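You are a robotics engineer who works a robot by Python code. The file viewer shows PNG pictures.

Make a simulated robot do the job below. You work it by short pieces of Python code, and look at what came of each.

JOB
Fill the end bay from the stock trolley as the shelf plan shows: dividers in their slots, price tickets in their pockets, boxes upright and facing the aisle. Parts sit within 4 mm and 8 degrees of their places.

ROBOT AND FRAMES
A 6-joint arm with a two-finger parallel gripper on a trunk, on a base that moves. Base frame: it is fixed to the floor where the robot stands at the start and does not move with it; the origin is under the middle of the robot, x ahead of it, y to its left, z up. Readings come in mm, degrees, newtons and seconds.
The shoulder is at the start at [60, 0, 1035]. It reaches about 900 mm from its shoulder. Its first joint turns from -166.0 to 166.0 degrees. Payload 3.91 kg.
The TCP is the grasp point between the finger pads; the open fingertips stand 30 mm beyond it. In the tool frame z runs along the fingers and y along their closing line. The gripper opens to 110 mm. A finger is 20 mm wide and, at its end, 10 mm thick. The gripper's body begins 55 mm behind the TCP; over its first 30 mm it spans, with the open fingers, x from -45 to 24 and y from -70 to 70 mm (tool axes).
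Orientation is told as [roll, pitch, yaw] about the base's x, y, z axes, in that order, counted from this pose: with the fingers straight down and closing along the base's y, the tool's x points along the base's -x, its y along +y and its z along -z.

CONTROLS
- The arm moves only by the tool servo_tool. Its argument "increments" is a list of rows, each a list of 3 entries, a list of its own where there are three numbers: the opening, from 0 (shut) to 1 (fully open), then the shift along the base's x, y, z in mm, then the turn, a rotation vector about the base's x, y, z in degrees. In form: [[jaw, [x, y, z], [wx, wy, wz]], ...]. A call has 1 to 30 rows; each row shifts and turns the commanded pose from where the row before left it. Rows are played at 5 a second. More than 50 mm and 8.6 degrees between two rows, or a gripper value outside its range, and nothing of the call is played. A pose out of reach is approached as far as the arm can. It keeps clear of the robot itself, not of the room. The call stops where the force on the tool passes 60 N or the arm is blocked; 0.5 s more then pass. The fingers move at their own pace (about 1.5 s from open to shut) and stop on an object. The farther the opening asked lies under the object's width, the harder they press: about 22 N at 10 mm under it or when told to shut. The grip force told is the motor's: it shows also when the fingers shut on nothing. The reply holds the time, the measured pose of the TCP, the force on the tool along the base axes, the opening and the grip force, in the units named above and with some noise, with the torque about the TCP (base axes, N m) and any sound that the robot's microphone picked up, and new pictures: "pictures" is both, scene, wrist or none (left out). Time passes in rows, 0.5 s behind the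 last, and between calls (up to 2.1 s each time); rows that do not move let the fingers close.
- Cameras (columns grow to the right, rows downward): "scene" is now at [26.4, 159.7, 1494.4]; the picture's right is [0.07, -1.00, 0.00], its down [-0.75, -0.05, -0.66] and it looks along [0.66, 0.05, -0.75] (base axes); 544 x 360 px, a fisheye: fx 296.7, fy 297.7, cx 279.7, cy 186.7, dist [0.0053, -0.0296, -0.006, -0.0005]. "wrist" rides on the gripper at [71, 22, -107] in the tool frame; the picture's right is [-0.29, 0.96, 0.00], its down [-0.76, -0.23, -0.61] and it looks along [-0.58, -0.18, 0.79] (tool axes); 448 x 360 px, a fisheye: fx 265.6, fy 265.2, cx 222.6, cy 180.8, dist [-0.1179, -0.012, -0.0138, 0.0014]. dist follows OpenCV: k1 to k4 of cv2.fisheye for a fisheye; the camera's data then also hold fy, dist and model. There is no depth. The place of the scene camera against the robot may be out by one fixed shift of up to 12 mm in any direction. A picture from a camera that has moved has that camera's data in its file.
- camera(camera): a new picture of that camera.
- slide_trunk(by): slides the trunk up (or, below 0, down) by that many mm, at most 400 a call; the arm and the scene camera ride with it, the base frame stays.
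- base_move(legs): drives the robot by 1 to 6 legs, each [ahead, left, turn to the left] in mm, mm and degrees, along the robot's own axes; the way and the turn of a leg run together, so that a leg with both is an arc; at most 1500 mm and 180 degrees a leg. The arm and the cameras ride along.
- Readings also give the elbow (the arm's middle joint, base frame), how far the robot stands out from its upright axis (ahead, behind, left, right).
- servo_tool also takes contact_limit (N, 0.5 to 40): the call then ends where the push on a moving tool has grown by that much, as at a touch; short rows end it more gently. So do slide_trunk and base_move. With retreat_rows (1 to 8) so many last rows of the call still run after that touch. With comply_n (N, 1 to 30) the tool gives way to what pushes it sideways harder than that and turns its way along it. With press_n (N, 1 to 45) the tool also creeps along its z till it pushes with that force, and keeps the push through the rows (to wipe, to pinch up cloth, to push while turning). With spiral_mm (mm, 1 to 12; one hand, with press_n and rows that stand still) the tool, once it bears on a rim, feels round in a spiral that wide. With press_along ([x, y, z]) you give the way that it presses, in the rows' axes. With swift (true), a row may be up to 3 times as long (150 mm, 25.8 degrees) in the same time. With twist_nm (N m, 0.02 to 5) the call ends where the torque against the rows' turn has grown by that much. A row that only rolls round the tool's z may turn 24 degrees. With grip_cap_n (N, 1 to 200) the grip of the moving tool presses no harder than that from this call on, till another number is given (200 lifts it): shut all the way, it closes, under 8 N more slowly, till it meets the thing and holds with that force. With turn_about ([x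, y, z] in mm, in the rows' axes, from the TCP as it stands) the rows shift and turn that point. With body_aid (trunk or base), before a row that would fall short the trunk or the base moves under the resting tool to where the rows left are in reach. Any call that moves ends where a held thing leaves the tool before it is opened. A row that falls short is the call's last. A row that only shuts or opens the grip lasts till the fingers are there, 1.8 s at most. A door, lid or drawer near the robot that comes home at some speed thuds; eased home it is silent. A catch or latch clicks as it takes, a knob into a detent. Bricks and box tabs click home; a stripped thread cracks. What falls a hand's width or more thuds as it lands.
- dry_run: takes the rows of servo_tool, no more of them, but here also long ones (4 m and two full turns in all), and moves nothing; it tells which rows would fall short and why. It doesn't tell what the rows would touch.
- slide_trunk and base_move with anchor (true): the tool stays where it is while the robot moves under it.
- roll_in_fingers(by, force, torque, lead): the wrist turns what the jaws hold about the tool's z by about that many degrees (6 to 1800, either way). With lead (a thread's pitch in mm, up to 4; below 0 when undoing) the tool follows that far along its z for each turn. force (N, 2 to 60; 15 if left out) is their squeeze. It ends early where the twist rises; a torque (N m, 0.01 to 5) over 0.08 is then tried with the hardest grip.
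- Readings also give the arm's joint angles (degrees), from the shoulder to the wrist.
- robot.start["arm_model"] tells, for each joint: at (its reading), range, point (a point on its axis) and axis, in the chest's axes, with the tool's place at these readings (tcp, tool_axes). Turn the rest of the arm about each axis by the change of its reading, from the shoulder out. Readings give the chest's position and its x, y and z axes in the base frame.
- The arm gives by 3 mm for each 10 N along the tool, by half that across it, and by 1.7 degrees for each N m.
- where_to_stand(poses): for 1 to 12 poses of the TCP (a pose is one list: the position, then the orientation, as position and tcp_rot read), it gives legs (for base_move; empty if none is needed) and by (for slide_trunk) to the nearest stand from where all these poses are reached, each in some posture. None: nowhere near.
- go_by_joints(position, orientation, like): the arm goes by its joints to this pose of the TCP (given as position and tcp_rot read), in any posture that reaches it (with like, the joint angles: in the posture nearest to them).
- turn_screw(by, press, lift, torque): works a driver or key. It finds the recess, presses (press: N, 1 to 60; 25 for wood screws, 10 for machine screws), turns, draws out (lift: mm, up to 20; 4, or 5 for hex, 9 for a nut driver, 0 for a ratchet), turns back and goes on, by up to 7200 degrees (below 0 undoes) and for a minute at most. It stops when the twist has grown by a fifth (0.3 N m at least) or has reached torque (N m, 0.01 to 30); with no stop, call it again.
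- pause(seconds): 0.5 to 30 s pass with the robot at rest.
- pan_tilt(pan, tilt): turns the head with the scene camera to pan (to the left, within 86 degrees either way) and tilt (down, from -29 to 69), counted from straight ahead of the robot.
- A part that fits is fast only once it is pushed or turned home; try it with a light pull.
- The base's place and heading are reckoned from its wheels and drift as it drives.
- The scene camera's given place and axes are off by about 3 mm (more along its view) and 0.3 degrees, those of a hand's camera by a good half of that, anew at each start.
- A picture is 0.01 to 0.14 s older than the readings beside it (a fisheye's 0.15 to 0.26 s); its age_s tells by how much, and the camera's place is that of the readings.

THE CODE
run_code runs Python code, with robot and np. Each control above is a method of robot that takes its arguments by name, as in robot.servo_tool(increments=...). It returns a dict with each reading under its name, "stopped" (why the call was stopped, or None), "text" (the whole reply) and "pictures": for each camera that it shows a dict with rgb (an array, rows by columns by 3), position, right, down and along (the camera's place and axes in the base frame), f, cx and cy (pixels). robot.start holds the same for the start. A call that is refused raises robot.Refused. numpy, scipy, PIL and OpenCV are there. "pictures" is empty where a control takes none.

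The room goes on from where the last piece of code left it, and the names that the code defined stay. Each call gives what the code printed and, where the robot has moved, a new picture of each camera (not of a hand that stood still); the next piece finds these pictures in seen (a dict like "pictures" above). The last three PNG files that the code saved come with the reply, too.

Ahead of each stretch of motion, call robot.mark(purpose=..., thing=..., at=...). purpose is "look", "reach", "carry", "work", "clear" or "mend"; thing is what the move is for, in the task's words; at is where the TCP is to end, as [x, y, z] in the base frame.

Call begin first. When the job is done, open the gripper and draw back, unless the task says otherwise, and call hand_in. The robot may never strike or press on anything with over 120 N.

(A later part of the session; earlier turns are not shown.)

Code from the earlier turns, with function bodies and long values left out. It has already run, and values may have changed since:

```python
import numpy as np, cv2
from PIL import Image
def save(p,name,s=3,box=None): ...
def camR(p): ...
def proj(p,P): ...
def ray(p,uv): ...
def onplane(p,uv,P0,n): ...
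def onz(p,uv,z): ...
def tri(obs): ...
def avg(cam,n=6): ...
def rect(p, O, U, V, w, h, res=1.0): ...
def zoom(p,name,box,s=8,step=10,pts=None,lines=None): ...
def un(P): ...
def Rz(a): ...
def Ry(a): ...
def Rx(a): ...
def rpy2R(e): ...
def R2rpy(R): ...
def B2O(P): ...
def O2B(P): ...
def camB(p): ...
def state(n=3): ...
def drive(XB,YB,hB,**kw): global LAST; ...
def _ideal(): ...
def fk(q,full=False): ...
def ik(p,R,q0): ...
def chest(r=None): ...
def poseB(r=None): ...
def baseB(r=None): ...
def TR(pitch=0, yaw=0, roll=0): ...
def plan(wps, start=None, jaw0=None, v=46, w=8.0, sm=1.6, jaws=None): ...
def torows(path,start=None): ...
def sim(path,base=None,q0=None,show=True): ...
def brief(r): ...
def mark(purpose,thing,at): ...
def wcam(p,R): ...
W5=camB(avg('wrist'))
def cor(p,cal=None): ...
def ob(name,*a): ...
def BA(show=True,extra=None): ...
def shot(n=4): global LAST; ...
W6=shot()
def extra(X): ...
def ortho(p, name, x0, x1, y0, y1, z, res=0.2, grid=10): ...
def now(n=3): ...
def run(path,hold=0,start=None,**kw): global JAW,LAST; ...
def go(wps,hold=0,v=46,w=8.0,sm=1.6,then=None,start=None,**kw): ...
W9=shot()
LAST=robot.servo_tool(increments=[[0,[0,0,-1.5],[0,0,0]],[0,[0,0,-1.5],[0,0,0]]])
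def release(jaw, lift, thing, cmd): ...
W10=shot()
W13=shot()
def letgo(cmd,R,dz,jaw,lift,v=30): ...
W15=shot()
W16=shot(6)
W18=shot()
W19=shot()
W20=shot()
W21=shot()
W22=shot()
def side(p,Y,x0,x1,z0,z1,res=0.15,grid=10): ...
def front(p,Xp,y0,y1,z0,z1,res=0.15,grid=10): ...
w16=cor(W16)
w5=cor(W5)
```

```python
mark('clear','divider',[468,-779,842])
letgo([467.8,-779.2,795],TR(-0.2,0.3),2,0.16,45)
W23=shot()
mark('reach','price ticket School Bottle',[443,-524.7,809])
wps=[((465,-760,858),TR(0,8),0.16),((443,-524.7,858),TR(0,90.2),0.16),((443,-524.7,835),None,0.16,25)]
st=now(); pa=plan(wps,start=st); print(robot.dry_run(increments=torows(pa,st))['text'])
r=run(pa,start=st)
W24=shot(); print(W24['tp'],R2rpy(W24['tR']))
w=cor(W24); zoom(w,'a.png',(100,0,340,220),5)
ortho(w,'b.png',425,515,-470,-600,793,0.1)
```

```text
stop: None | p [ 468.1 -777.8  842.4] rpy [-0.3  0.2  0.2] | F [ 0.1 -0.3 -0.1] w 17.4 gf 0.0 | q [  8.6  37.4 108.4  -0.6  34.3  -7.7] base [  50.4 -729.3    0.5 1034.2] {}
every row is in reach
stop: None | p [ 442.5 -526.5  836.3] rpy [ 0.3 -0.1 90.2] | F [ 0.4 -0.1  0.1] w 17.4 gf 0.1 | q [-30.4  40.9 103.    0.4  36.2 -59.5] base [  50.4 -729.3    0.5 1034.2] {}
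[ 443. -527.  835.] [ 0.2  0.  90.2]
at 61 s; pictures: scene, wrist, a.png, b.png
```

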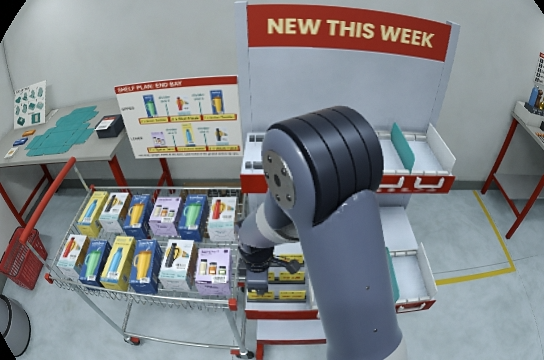

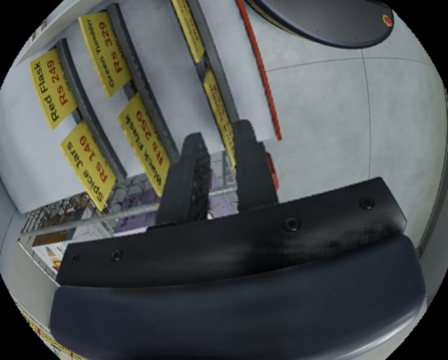

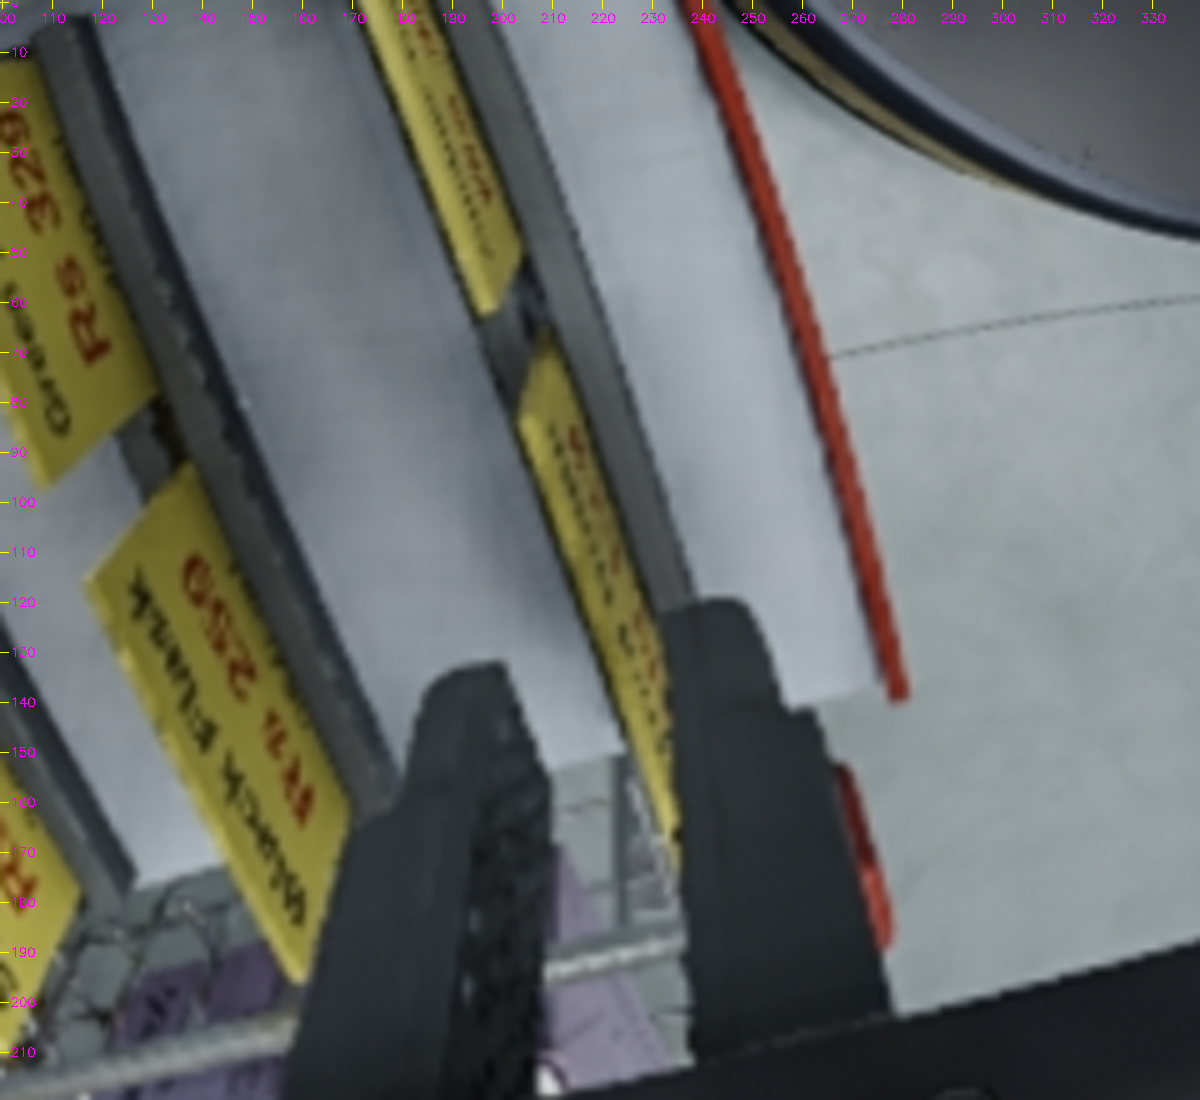

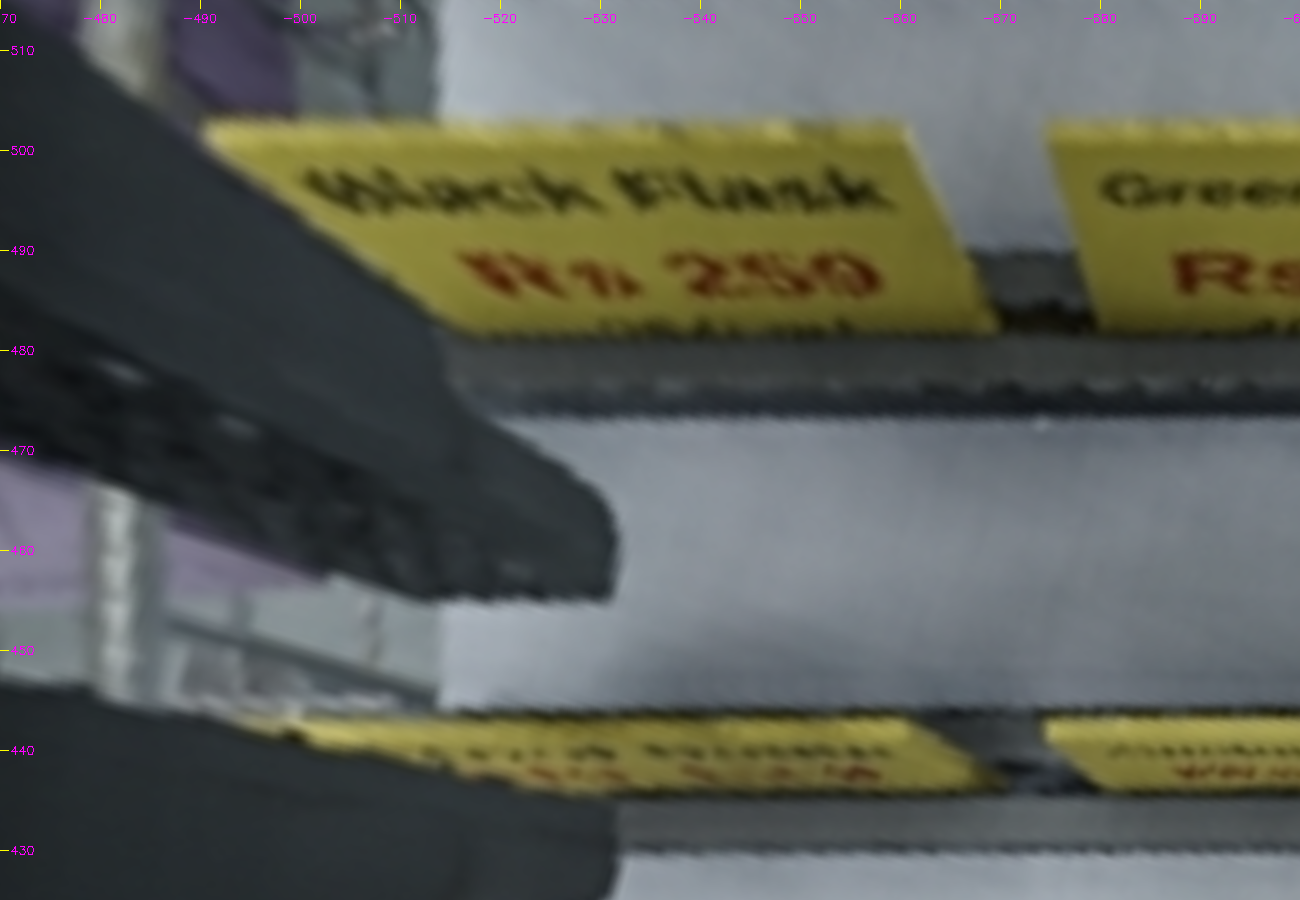

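```python
r=go([((442.3,-525.4,809),TR(0,90.2),0.16,18)],then=0.0,hold=1,sm=1.0)
W25=shot(); print(W25['tp'],R2rpy(W25['tR']))
mark('carry','price ticket School Bottle',[401.3,-840,785])
wps=[((442.3,-525.4,835),None,0,20),((432,-530,885),None),((395,-700,885),None),((392,-815,865),None),((401.2,-840,845),None,0,30),((401.2,-840,822),None,0,18)]
st=now(); pa=plan(wps,start=st); print(robot.dry_run(increments=torows(pa,st))['text'])
if r['grip_width']>0.5:
    r=run(pa,start=st)
    W26=shot(); print(W26['tp'],R2rpy(W26['tR']))
    w=cor(W26); zoom(w,'a.png',(150,20,290,190),8)
    Image.fromarray(np.vstack([ortho(w,None,385,420,-790,-900,741,0.07),ortho(w,None,385,420,-790,-900,W26['tp'][2]-70,0.07)])).save('b.png')
    zoom(W25,'c.png',(150,20,290,190),5)
```

```text
stop: None | p [ 441.  -526.5  808.8] rpy [ 0.   0.  90.1] | F [-1.2  0.9 -0.8] w 1.2 gf 22.4 | q [-30.7  44.7 103.3  -0.1  31.9 -58.9] base [  50.4 -729.3    0.5 1034. ] {}
[ 442.2 -526.   809.3] [-0.2  0.1 90.2]
every row is in reach
stop: None | p [ 400.7 -839.7  822.5] rpy [-0.1  0.  90.1] | F [-0.8 -0.8  0. ] w 1.2 gf 21.3 | q [  21.7   37.   117.8    0.4   25.  -111.6] base [  50.4 -729.3    0.5 1035.4] {}
[ 400.8 -838.3  821. ] [-0.2  0.  90.1]
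at 66 s; pictures: scene, wrist, a.png, b.png, c.png
```

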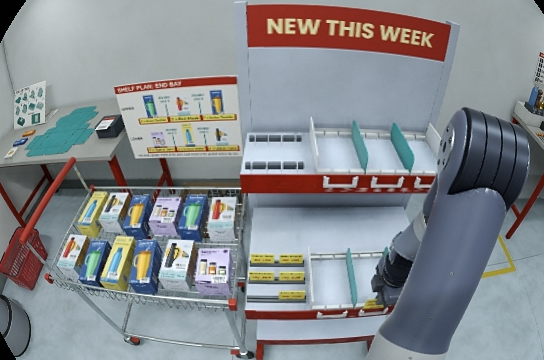

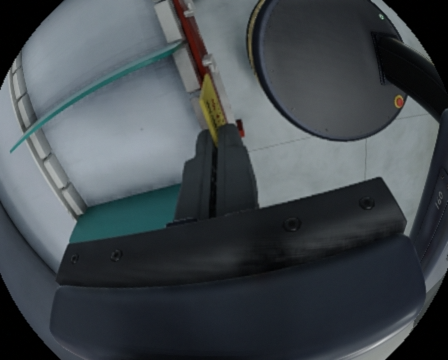

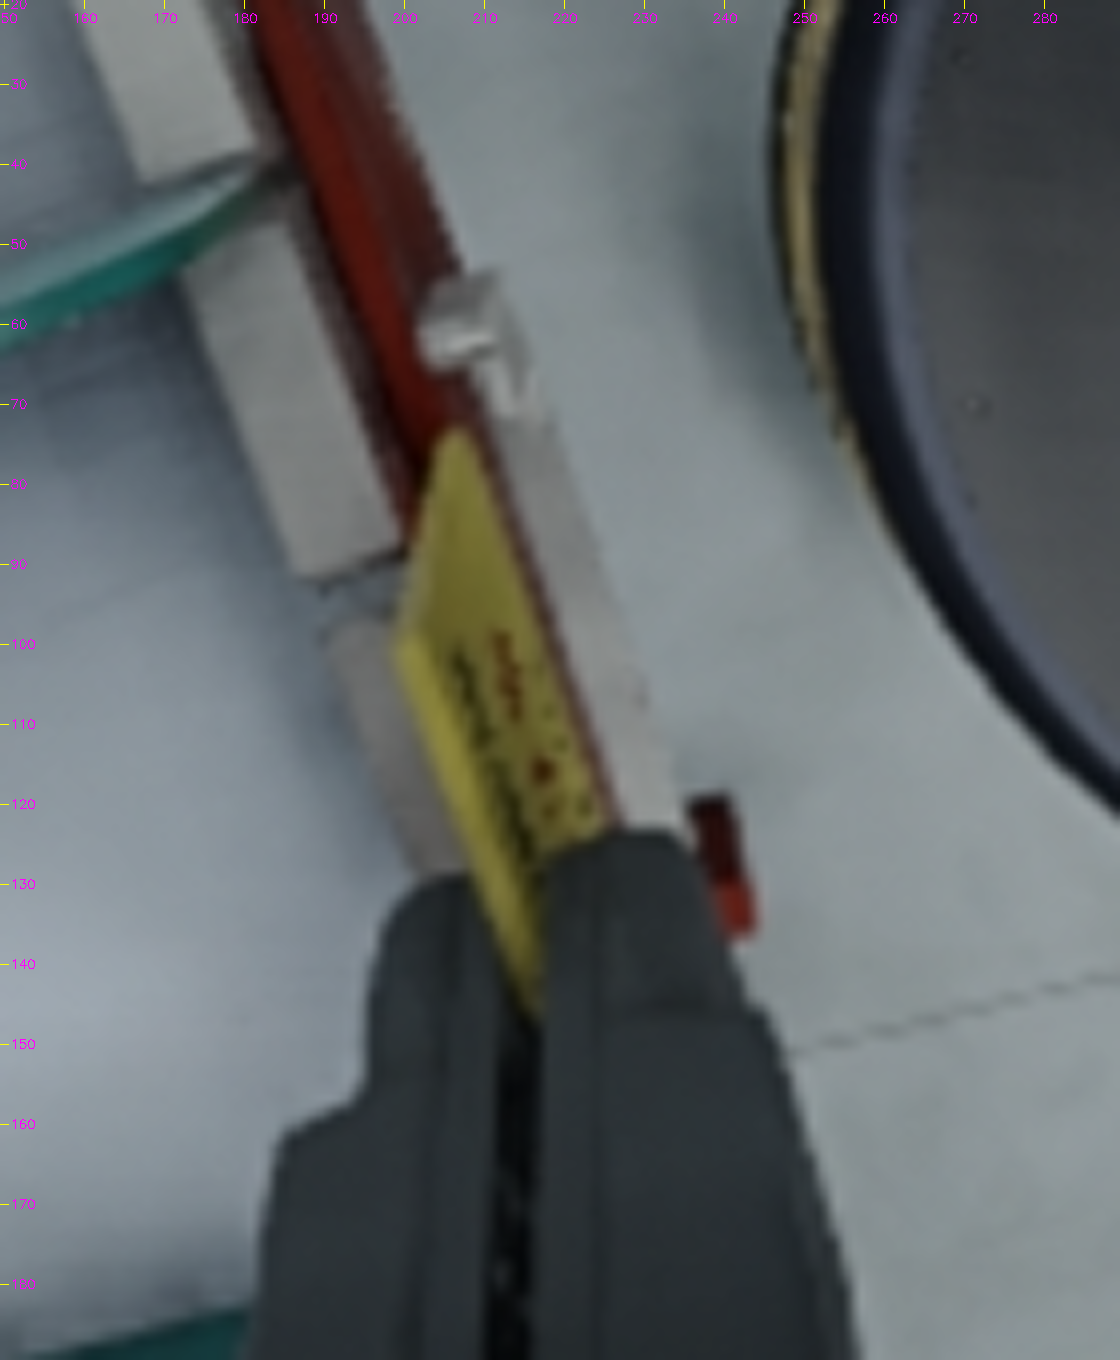

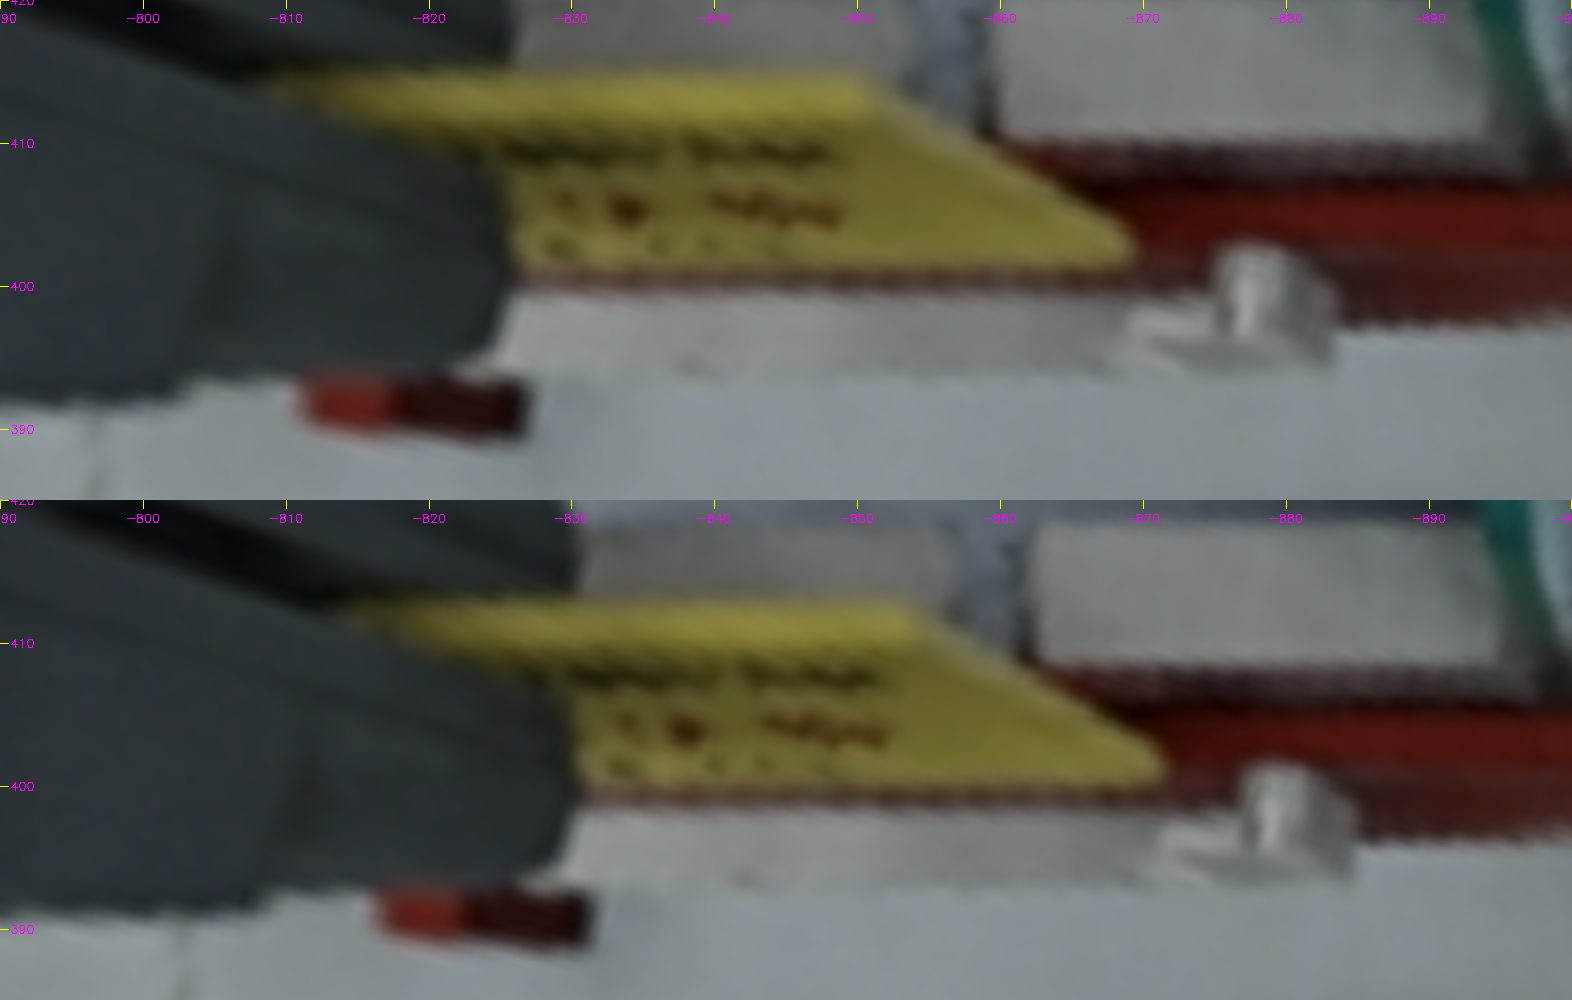

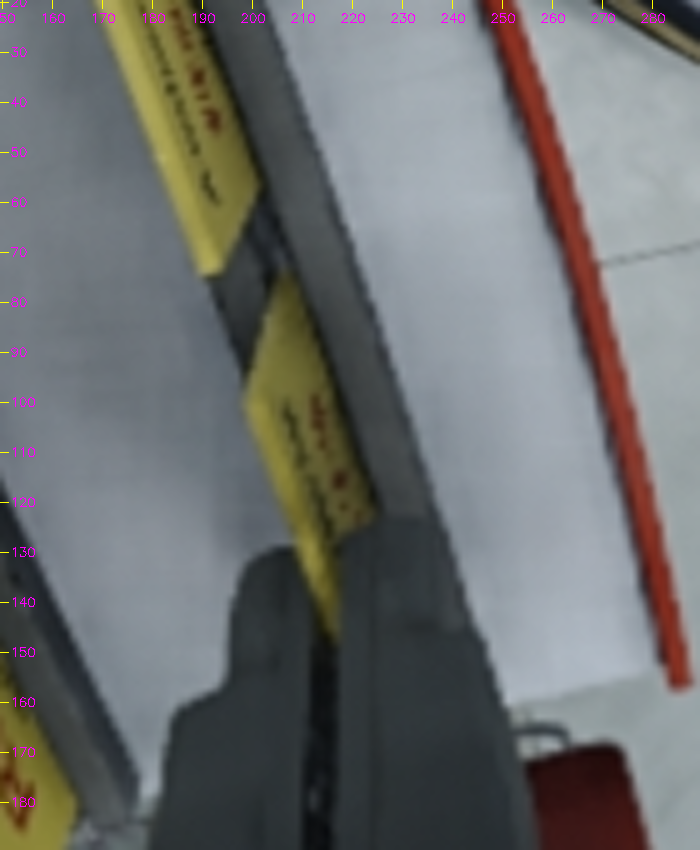

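```python
mark('work','price ticket School Bottle',[400.8,-840,784])
r=go([((400.8,-840.0,816),TR(0,90.2),0,5),((400.8,-840.0,782),None,0,5)],sm=0.8,contact_limit=5)
W27=shot(); print(W27['tp'],R2rpy(W27['tR']))
w=cor(W27); zoom(w,'a.png',(150,20,290,190),6)
```

```text
stop: stopped in row 4: the force on the tool changed by as much as was asked; the commanded pose now lies on the row's line, as far along as the tool got | p [ 399.8 -840.7  811.9] rpy [ 0.3  0.  90.2] | F [ 0.3  0.8 -0.2] w 1.2 gf 21.6 | q [  21.8   38.9  117.3   -0.2   24.  -111.2] base [  50.4 -729.3    0.5 1035.4] {}
[ 401.6 -840.4  812.8] [ 0.3  0.1 90.2]
at 68 s; pictures: scene, wrist, a.png
```

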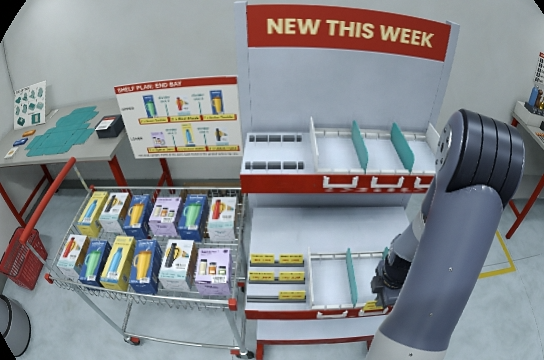

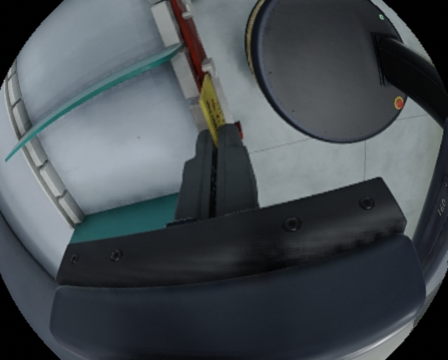

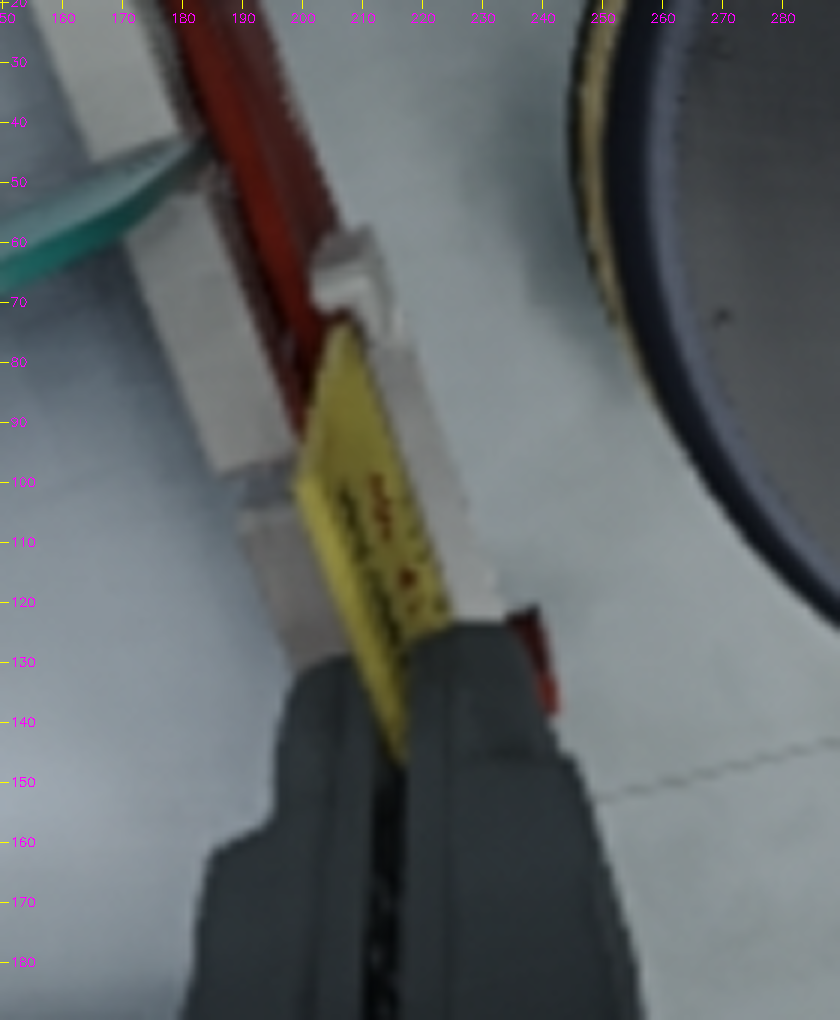

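```python
W27=shot(8); w=cor(W27)
Image.fromarray(np.vstack([ortho(w,None,388,418,-815,-895,742,0.05),ortho(cor(W26),None,388,418,-815,-895,742,0.05)])).save('b.png')
print(LAST['ft_torque'],W27['tp'])
def prof(w,y0,y1,z,x0=392,x1=412):
    im=rect(w,[x0,y0,z],[0,-1,0],[1,0,0],y0-y1,x1-x0,0.25).astype(float).mean(1)
    for i,c in enumerate(im): print('%.2f'%(x0+i*.25),c.round().astype(int),end=' | ')
    print()
prof(w,-884,-892,742,398,410); prof(w,-840,-865,742,396,406)
```

```text
[-0.02, -0.03, 0.04] [ 401.6 -840.4  812.8]
398.00 [76 64 65] | 398.25 [65 50 50] | 398.50 [59 41 40] | 398.75 [57 37 36] | 399.00 [58 35 34] | 399.25 [58 34 33] | 399.50 [59 34 32] | 399.75 [58 32 30] | 400.00 [56 30 28] | 400.25 [55 28 25] | 400.50 [53 26 24] | 400.75 [53 25 23] | 401.00 [52 25 22] | 401.25 [53 25 22] | 401.50 [54 26 23] | 401.75 [55 27 24] | 402.00 [57 28 26] | 402.25 [59 29 27] | 402.50 [62 30 27] | 402.75 [64 30 27] | 403.00 [67 30 26] | 403.25 [69 29 24] | 403.50 [71 26 21] | 403.75 [73 24 19] | 404.00 [76 23 17] | 404.25 [78 22 15] | 404.50 [80 22 15] | 404.75 [81 21 14] | 405.00 [81 21 14] | 405.25 [81 21 14] | 405.50 [81 21 14] | 405.75 [79 21 14] | 406.00 [77 21 14] | 406.25 [74 21 14] | 406.50 [70 20 14] | 406.75 [63 17 12] | 407.00 [55 14 10] | 407.25 [47 12  8] | 407.50 [40 11  8] | 407.75 [37 12 10] | 408.00 [36 16 14] | 408.25 [38 21 20] | 408.50 [42 28 26] | 408.75 [46 34 33] | 409.00 [50 38 37] | 409.25 [52 41 40] | 409.50 [53 43 42] | 409.75 [54 45 44] | 
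396.00 [128 132 131] | 396.25 [128 132 131] | 396.50 [128 132 131] | 396.75 [128 132 131] | 397.00 [128 132 131] | 397.25 [129 132 132] | 397.50 [129 132 132] | 397.75 [129 132 132] | 398.00 [129 132 132] | 398.25 [129 132 131] | 398.50 [128 131 130] | 398.75 [127 129 127] | 399.00 [125 126 122] | 399.25 [120 121 115] | 399.50 [115 115 105] | 399.75 [109 108  93] | 400.00 [103 101  81] | 400.25 [100  97  71] | 400.50 [99 96 63] | 400.75 [100  96  58] | 401.00 [102  98  54] | 401.25 [104 100  52] | 401.50 [106 102  50] | 401.75 [108 103  49] | 402.00 [109 104  49] | 402.25 [110 104  49] | 402.50 [110 103  48] | 402.75 [108 101  46] | 403.00 [106  97  44] | 403.25 [102  93  41] | 403.50 [99 88 38] | 403.75 [96 85 36] | 404.00 [95 83 34] | 404.25 [95 83 34] | 404.50 [96 85 35] | 404.75 [97 87 37] | 405.00 [99 90 39] | 405.25 [101  92  41] | 405.50 [102  94  43] | 405.75 [102  95  43] |
at 68 s; pictures: b.png
```

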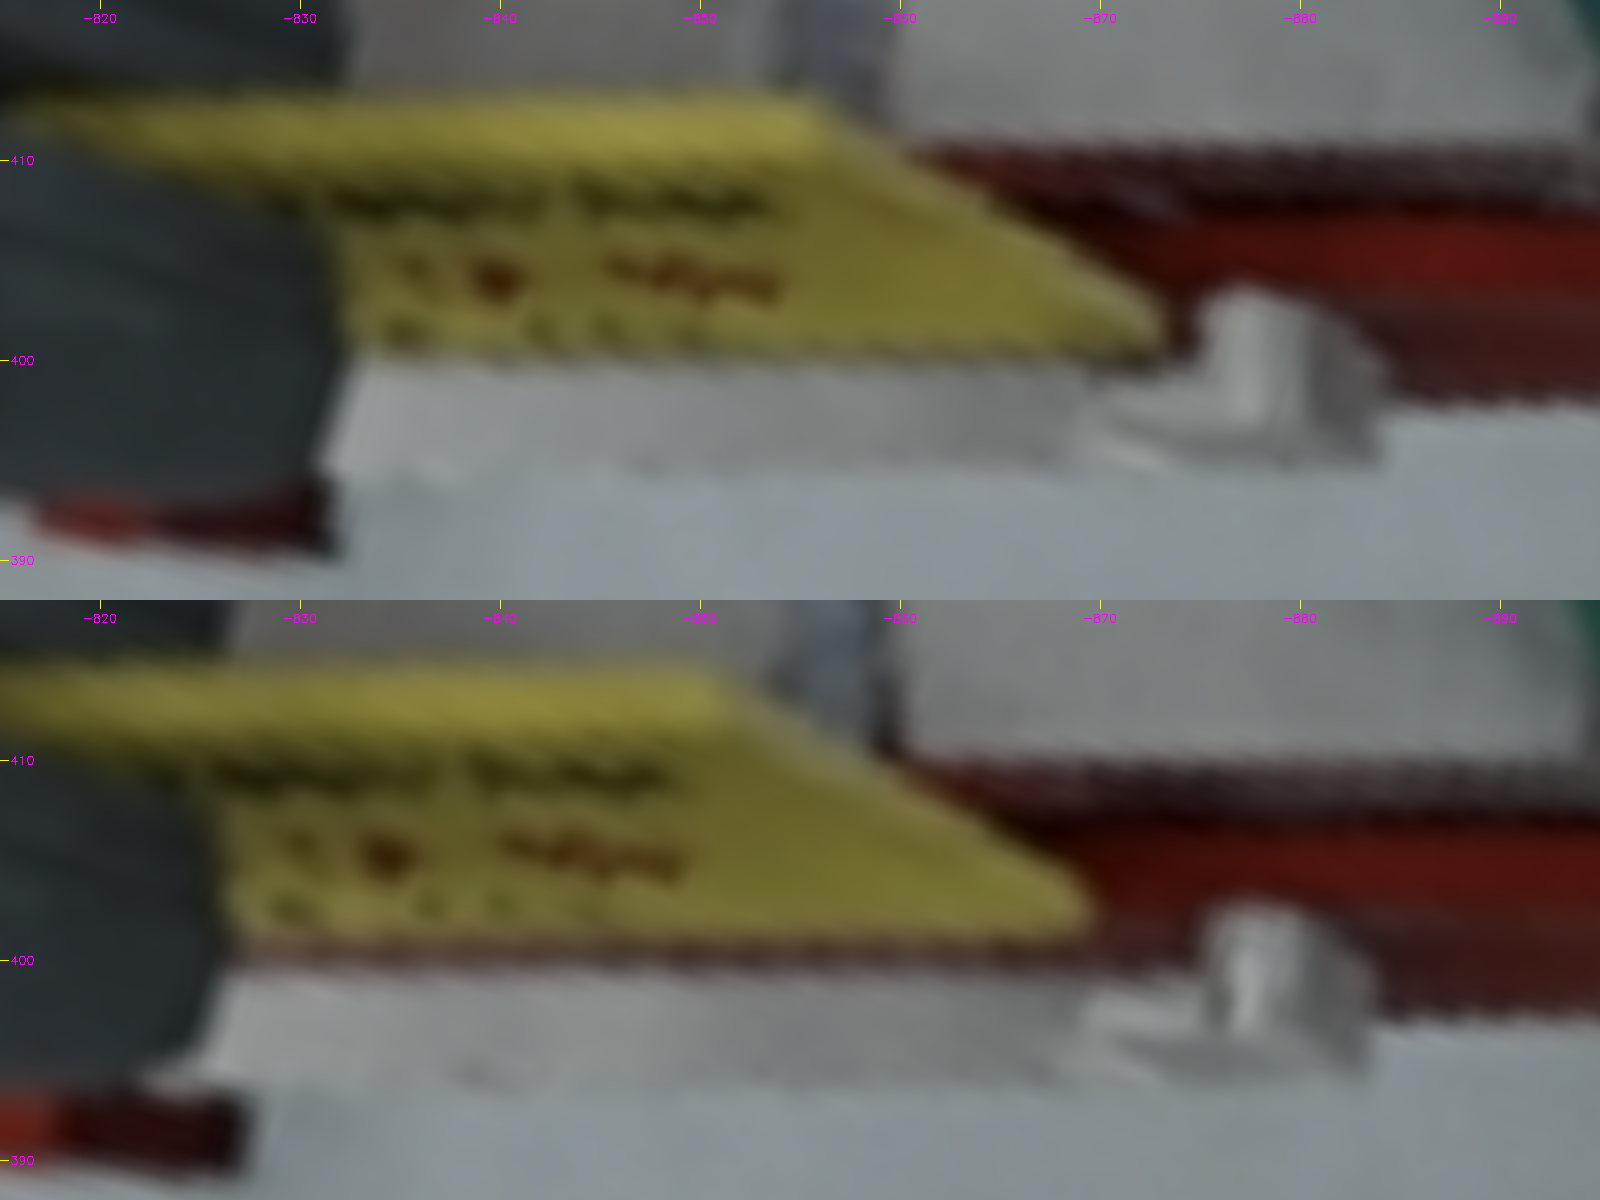

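```python
st=now(); p=st[0]
pa=[(p+[-0.3,-0.3,-1.2],st[1],0),(p+[-0.4,-0.4,-2.6],st[1],0)]
r=run(pa,start=st,hold=2); print(r['text'][:220])
W28=shot(); print(W28['tp'],R2rpy(W28['tR'])); w=cor(W28)
ortho(w,'b.png',388,418,-815,-895,742,0.05)
```

```text
stop: None | p [ 399.8 -841.9  809. ] rpy [ 0.3  0.  90.2] | F [ 0.4  0.1 -0.2] w 1.2 gf 21.6 | q [  21.8   39.5  117.4   -0.2   23.3 -111.2] base [  50.4 -729.3    0.5 1035.4] {}
clock: 68.8
position: [815.9, -450.4, 809.0]
tcp_rot: [0.3, 0.0, 125.9]
contact_force: [0.3, 0.3, -0.2]
mean force: [0.71, -0.69, -0.26]
ft_torque: [0.03, 0.01, 0.0]
grip_width: 1.2
gripper_force: 21.6
joint angles: [21.
[ 400.9 -841.3  809.3] [ 0.3  0.  90.3]
at 69 s; pictures: scene, wrist, b.png
```

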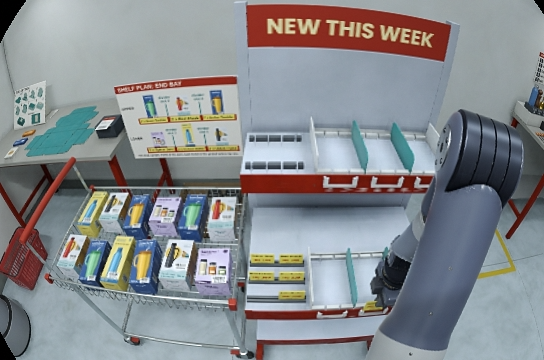

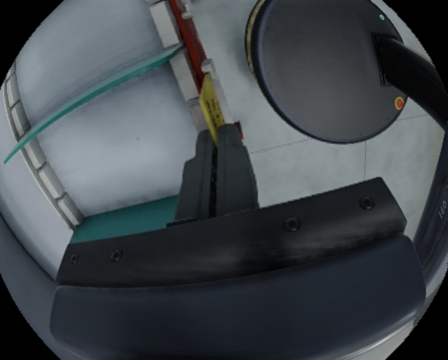

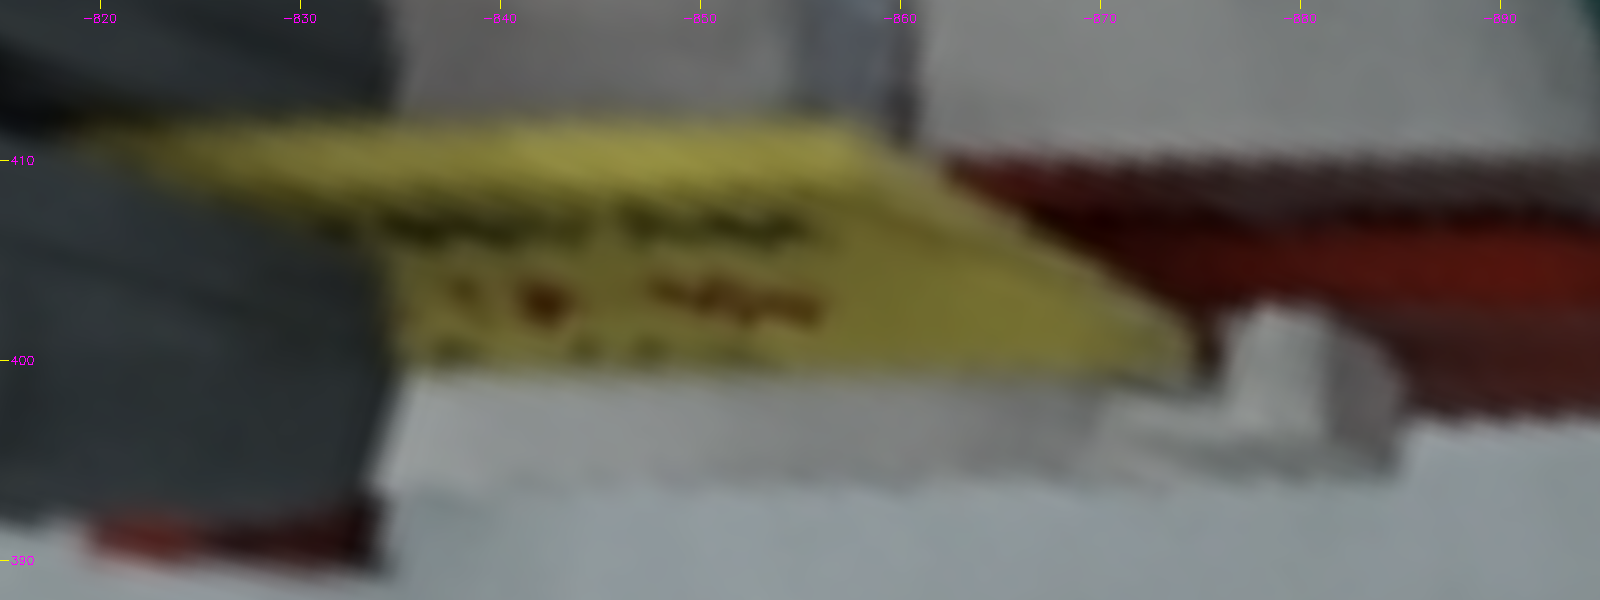

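```python
st=now(); p=st[0]
r=go([(p+[0.1,0,-28],None,0,5)],start=st,sm=0.8,contact_limit=6)
W29=shot(); print(W29['tp'],R2rpy(W29['tR'])); w=cor(W29)
zoom(w,'a.png',(150,20,290,190),6)
```

```text
stop: stopped in row 7: the force on the tool changed by as much as was asked; the commanded pose now lies on the row's line, as far along as the tool got | p [ 400.7 -840.1  786.8] rpy [ 0.3  0.1 90.2] | F [-0.   0.6  0.7] w 1.2 gf 22.3 | q [  21.8   43.7  117.    -0.4   19.5 -111. ] base [  50.4 -729.3    0.5 1035.4] {}
[ 402.2 -840.6  787.6] [ 0.3  0.1 90.2]
at 71 s; pictures: scene, wrist, a.png
```

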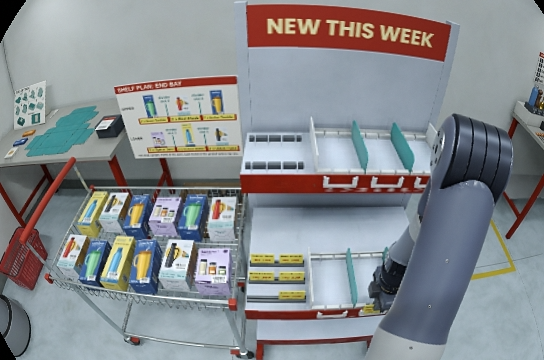

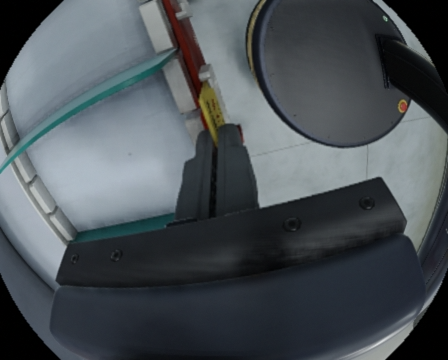

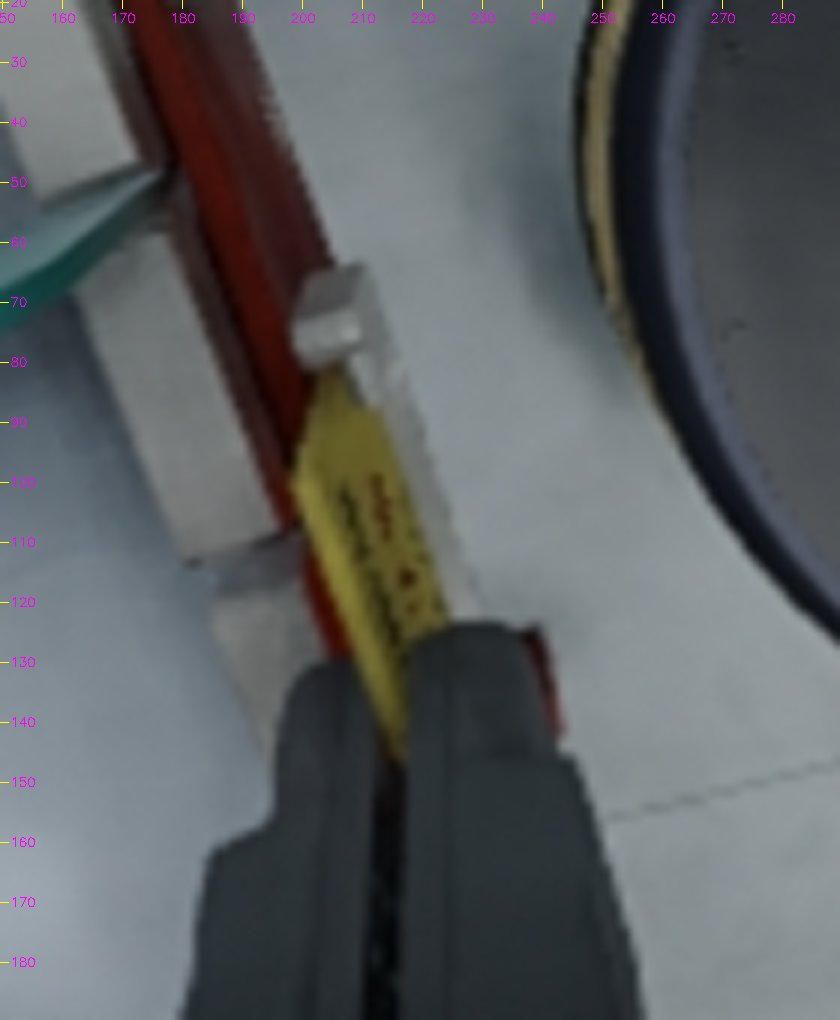

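```python
def ticket_hover(name,x,y,via,R=None):
    mark('reach','price ticket '+name,[x,y,809])
    R=TR(0,90.2) if R is None else R
    r=go(via+[((x,y,832),R,0.16,25)])
    w=shot(); print(w['tp'],R2rpy(w['tR']))
    ortho(cor(w),'a.png',x-18,x+18,y+50,y-55,793,0.07,grid=5)
    return w
def clear_ticket(name,lift=30):
    st=now(); mark('clear','price ticket '+name,st[0]+[0,0,lift])
    return letgo(st[0],st[1],0,0.14,lift)
clear_ticket('School Bottle',32)
W30=shot()
W31=ticket_hover('Amber Tumbler',442.5,-609,[((405,-825,850),None,0.16),((442.5,-615,850),TR(0,90.2),0.16)])
zoom(W30,'b.png',(150,20,290,190),5)
```

```text
stop: None | p [ 400.  -840.9  818.9] rpy [ 0.3  0.1 90.2] | F [-0.3  0.4  0.4] w 15.1 gf 0.0 | q [  21.7   37.6  117.6   -0.4   25.  -111. ] base [  50.4 -729.3    0.5 1035.4] {}
stop: None | p [ 443.6 -611.1  830.3] rpy [-0.1 -0.3 90.2] | F [-0.5  0.4  0. ] w 17.1 gf 0.1 | q [-18.5  38.2 110.3   0.6  31.2 -71.6] base [  50.4 -729.3    0.5 1034.9] {}
[ 442.5 -610.9  832.6] [-0.2 -0.3 90.2]
at 75 s; pictures: scene, wrist, a.png, b.png
```

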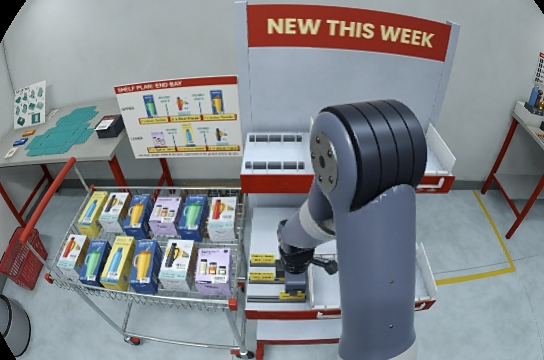

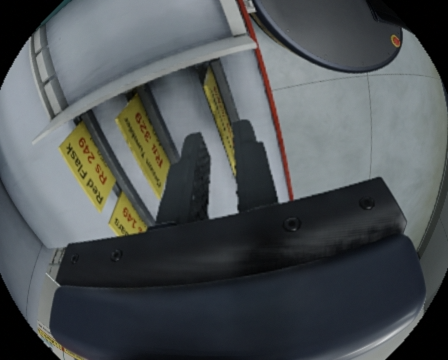

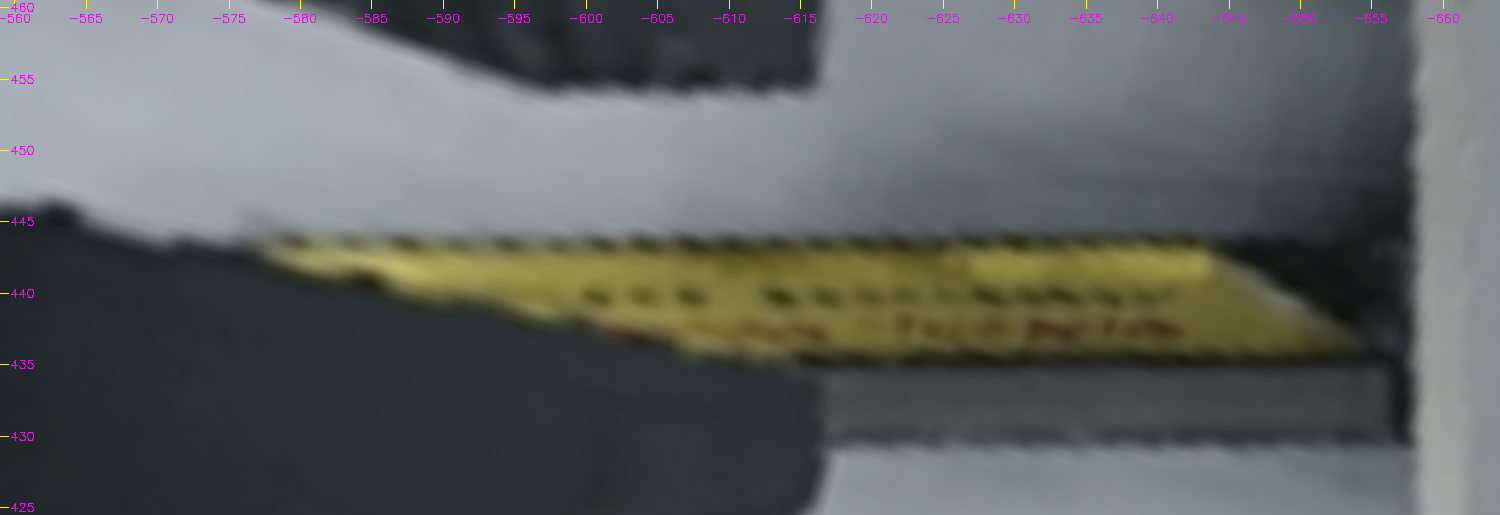

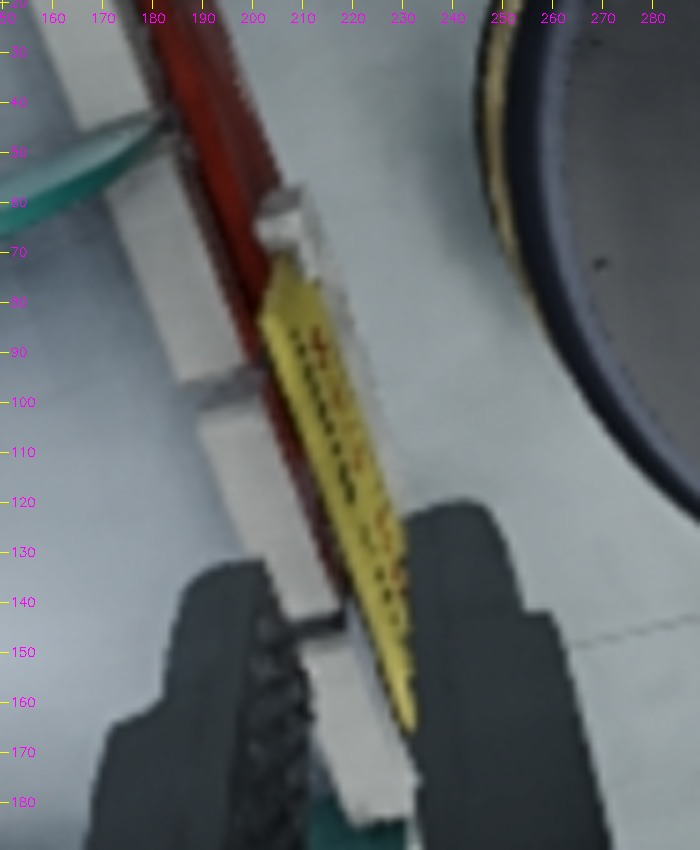

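```python
def pocket_view(w,xs,yc,zs):
    # xs: fascia front, zs: shelf height
    a=ortho(cor(w),None,xs-14,xs+12,yc+15,yc-55,zs+3.5,0.05,grid=5)
    b=ortho(cor(w),None,xs-14,xs+12,yc+15,yc-55,w['tp'][2]-70,0.05,grid=5)
    Image.fromarray(np.vstack([a,b])).save('b.png')
def ticket_carry(name,grasp,via,xs,yc,zs,Rg=None):
    Rg=TR(0,90.2) if Rg is None else Rg
    r=go([(grasp,Rg,0.16,18)],then=0.0,hold=1,sm=1.0)
    if r['grip_width']<0.5 or r['stopped']: print('no grip'); return
    mark('carry','price ticket '+name,[xs-2,yc,zs+49])
    wps=via+[((xs-2.2,yc,zs+104),TR(0,90.2),0,30),((xs-2.2,yc,zs+80),None,0,18)]
    st=now(); pa=plan(wps,start=st); t=robot.dry_run(increments=torows(pa,st))['text']; print(t)
    if 'every row' not in t: return
    r=run(pa,start=st); w=shot(6); print(w['tp'],R2rpy(w['tR'])); pocket_view(w,xs,yc,zs); return w
W32=ticket_carry('Amber Tumbler',(442.3,-609,809),[((442.3,-609,835),None,0,20),((442,-615,885),None),((495,-800,1060),None),((565,-935,1165),None)],603.5,-959.8,1048)
```

```text
stop: None | p [ 442.5 -607.5  808.2] rpy [-0.  -0.2 90.3] | F [-1.5  0.3 -0.3] w 1.0 gf 22.3 | q [-19.1  42.2 110.    0.5  27.7 -71. ] base [  50.4 -729.3    0.5 1034.9] {}
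every row is in reach
stop: None | p [ 601.2 -960.  1127.9] rpy [-0.  -0.2 90.3] | F [-0.5 -0.  -0.7] w 1.0 gf 21.7 | q [  26.1   39.1   46.4    0.2   94.6 -115.7] base [  50.4 -729.3    0.5 1034.9] {}
[ 601.9 -959.9 1127.7] [ 0.  -0.2 90.3]
at 81 s; pictures: scene, wrist, b.png
```

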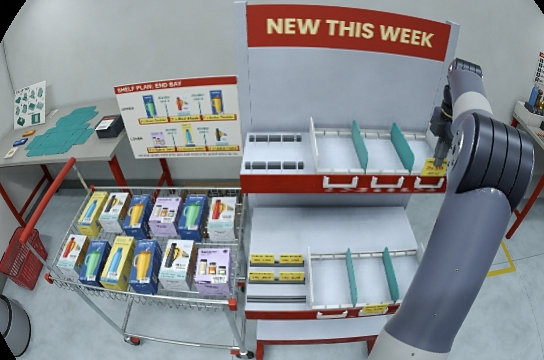

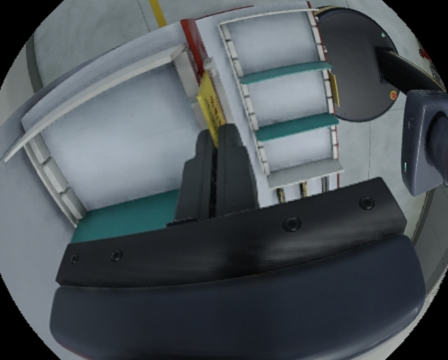

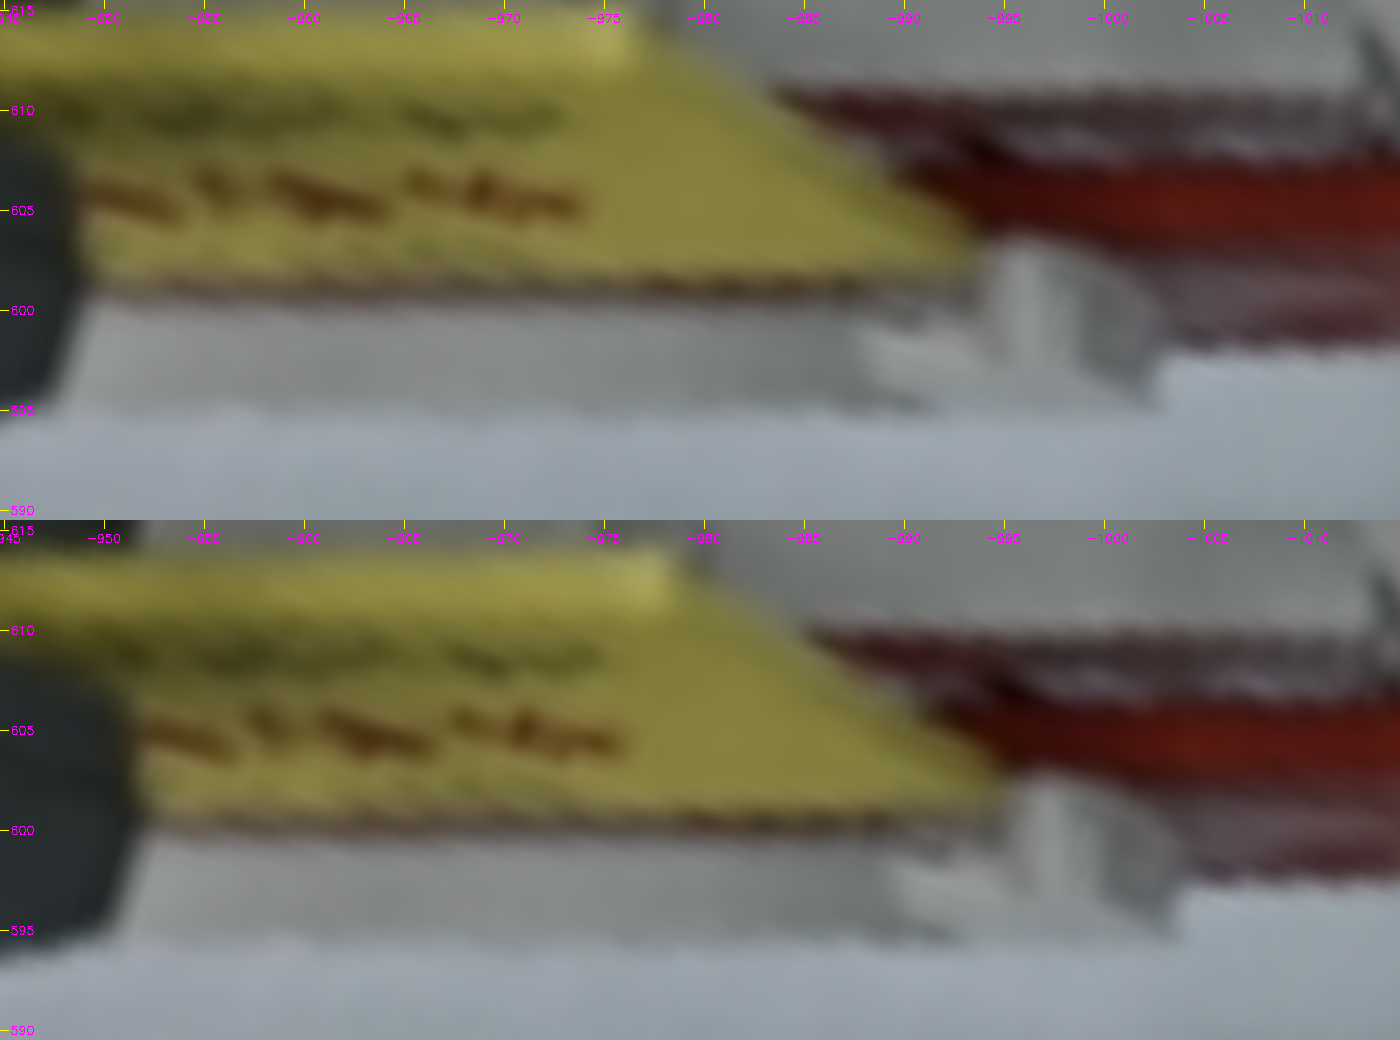

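```python
def ticket_in(name,w,dx,dy,zs):
    p=w['tp']; R=w['tR']; mark('work','price ticket '+name,[p[0]+dx,p[1]+dy,zs+49])
    r=go([((p[0]+dx,p[1]+dy,p[2]-2),TR(0,90.2),0,3),((p[0]+dx,p[1]+dy,zs+70),None,0,3.5),((p[0]+dx,p[1]+dy,zs+45),None,0,5)],start=(p,R),sm=0.8,contact_limit=9)
    w2=shot(); print(w2['tp'],'height over shelf',w2['tp'][2]-zs); zoom(cor(w2),'a.png',(150,20,290,190),4); return w2
W33=ticket_in('Amber Tumbler',W32,-0.3,2.2,1048)
```

```text
stop: None | p [ 601.  -958.8 1095.4] rpy [ 0.2  0.  90.2] | F [ 0.5 -0.3  6.7] w 1.0 gf 22.1 | q [  25.8   39.2   51.6   -0.1   89.2 -115.4] base [  50.4 -729.3    0.5 1035.1] {}
[ 600.9 -958.6 1096.5] height over shelf 48.48601967332252
at 83 s; pictures: scene, wrist, a.png
```

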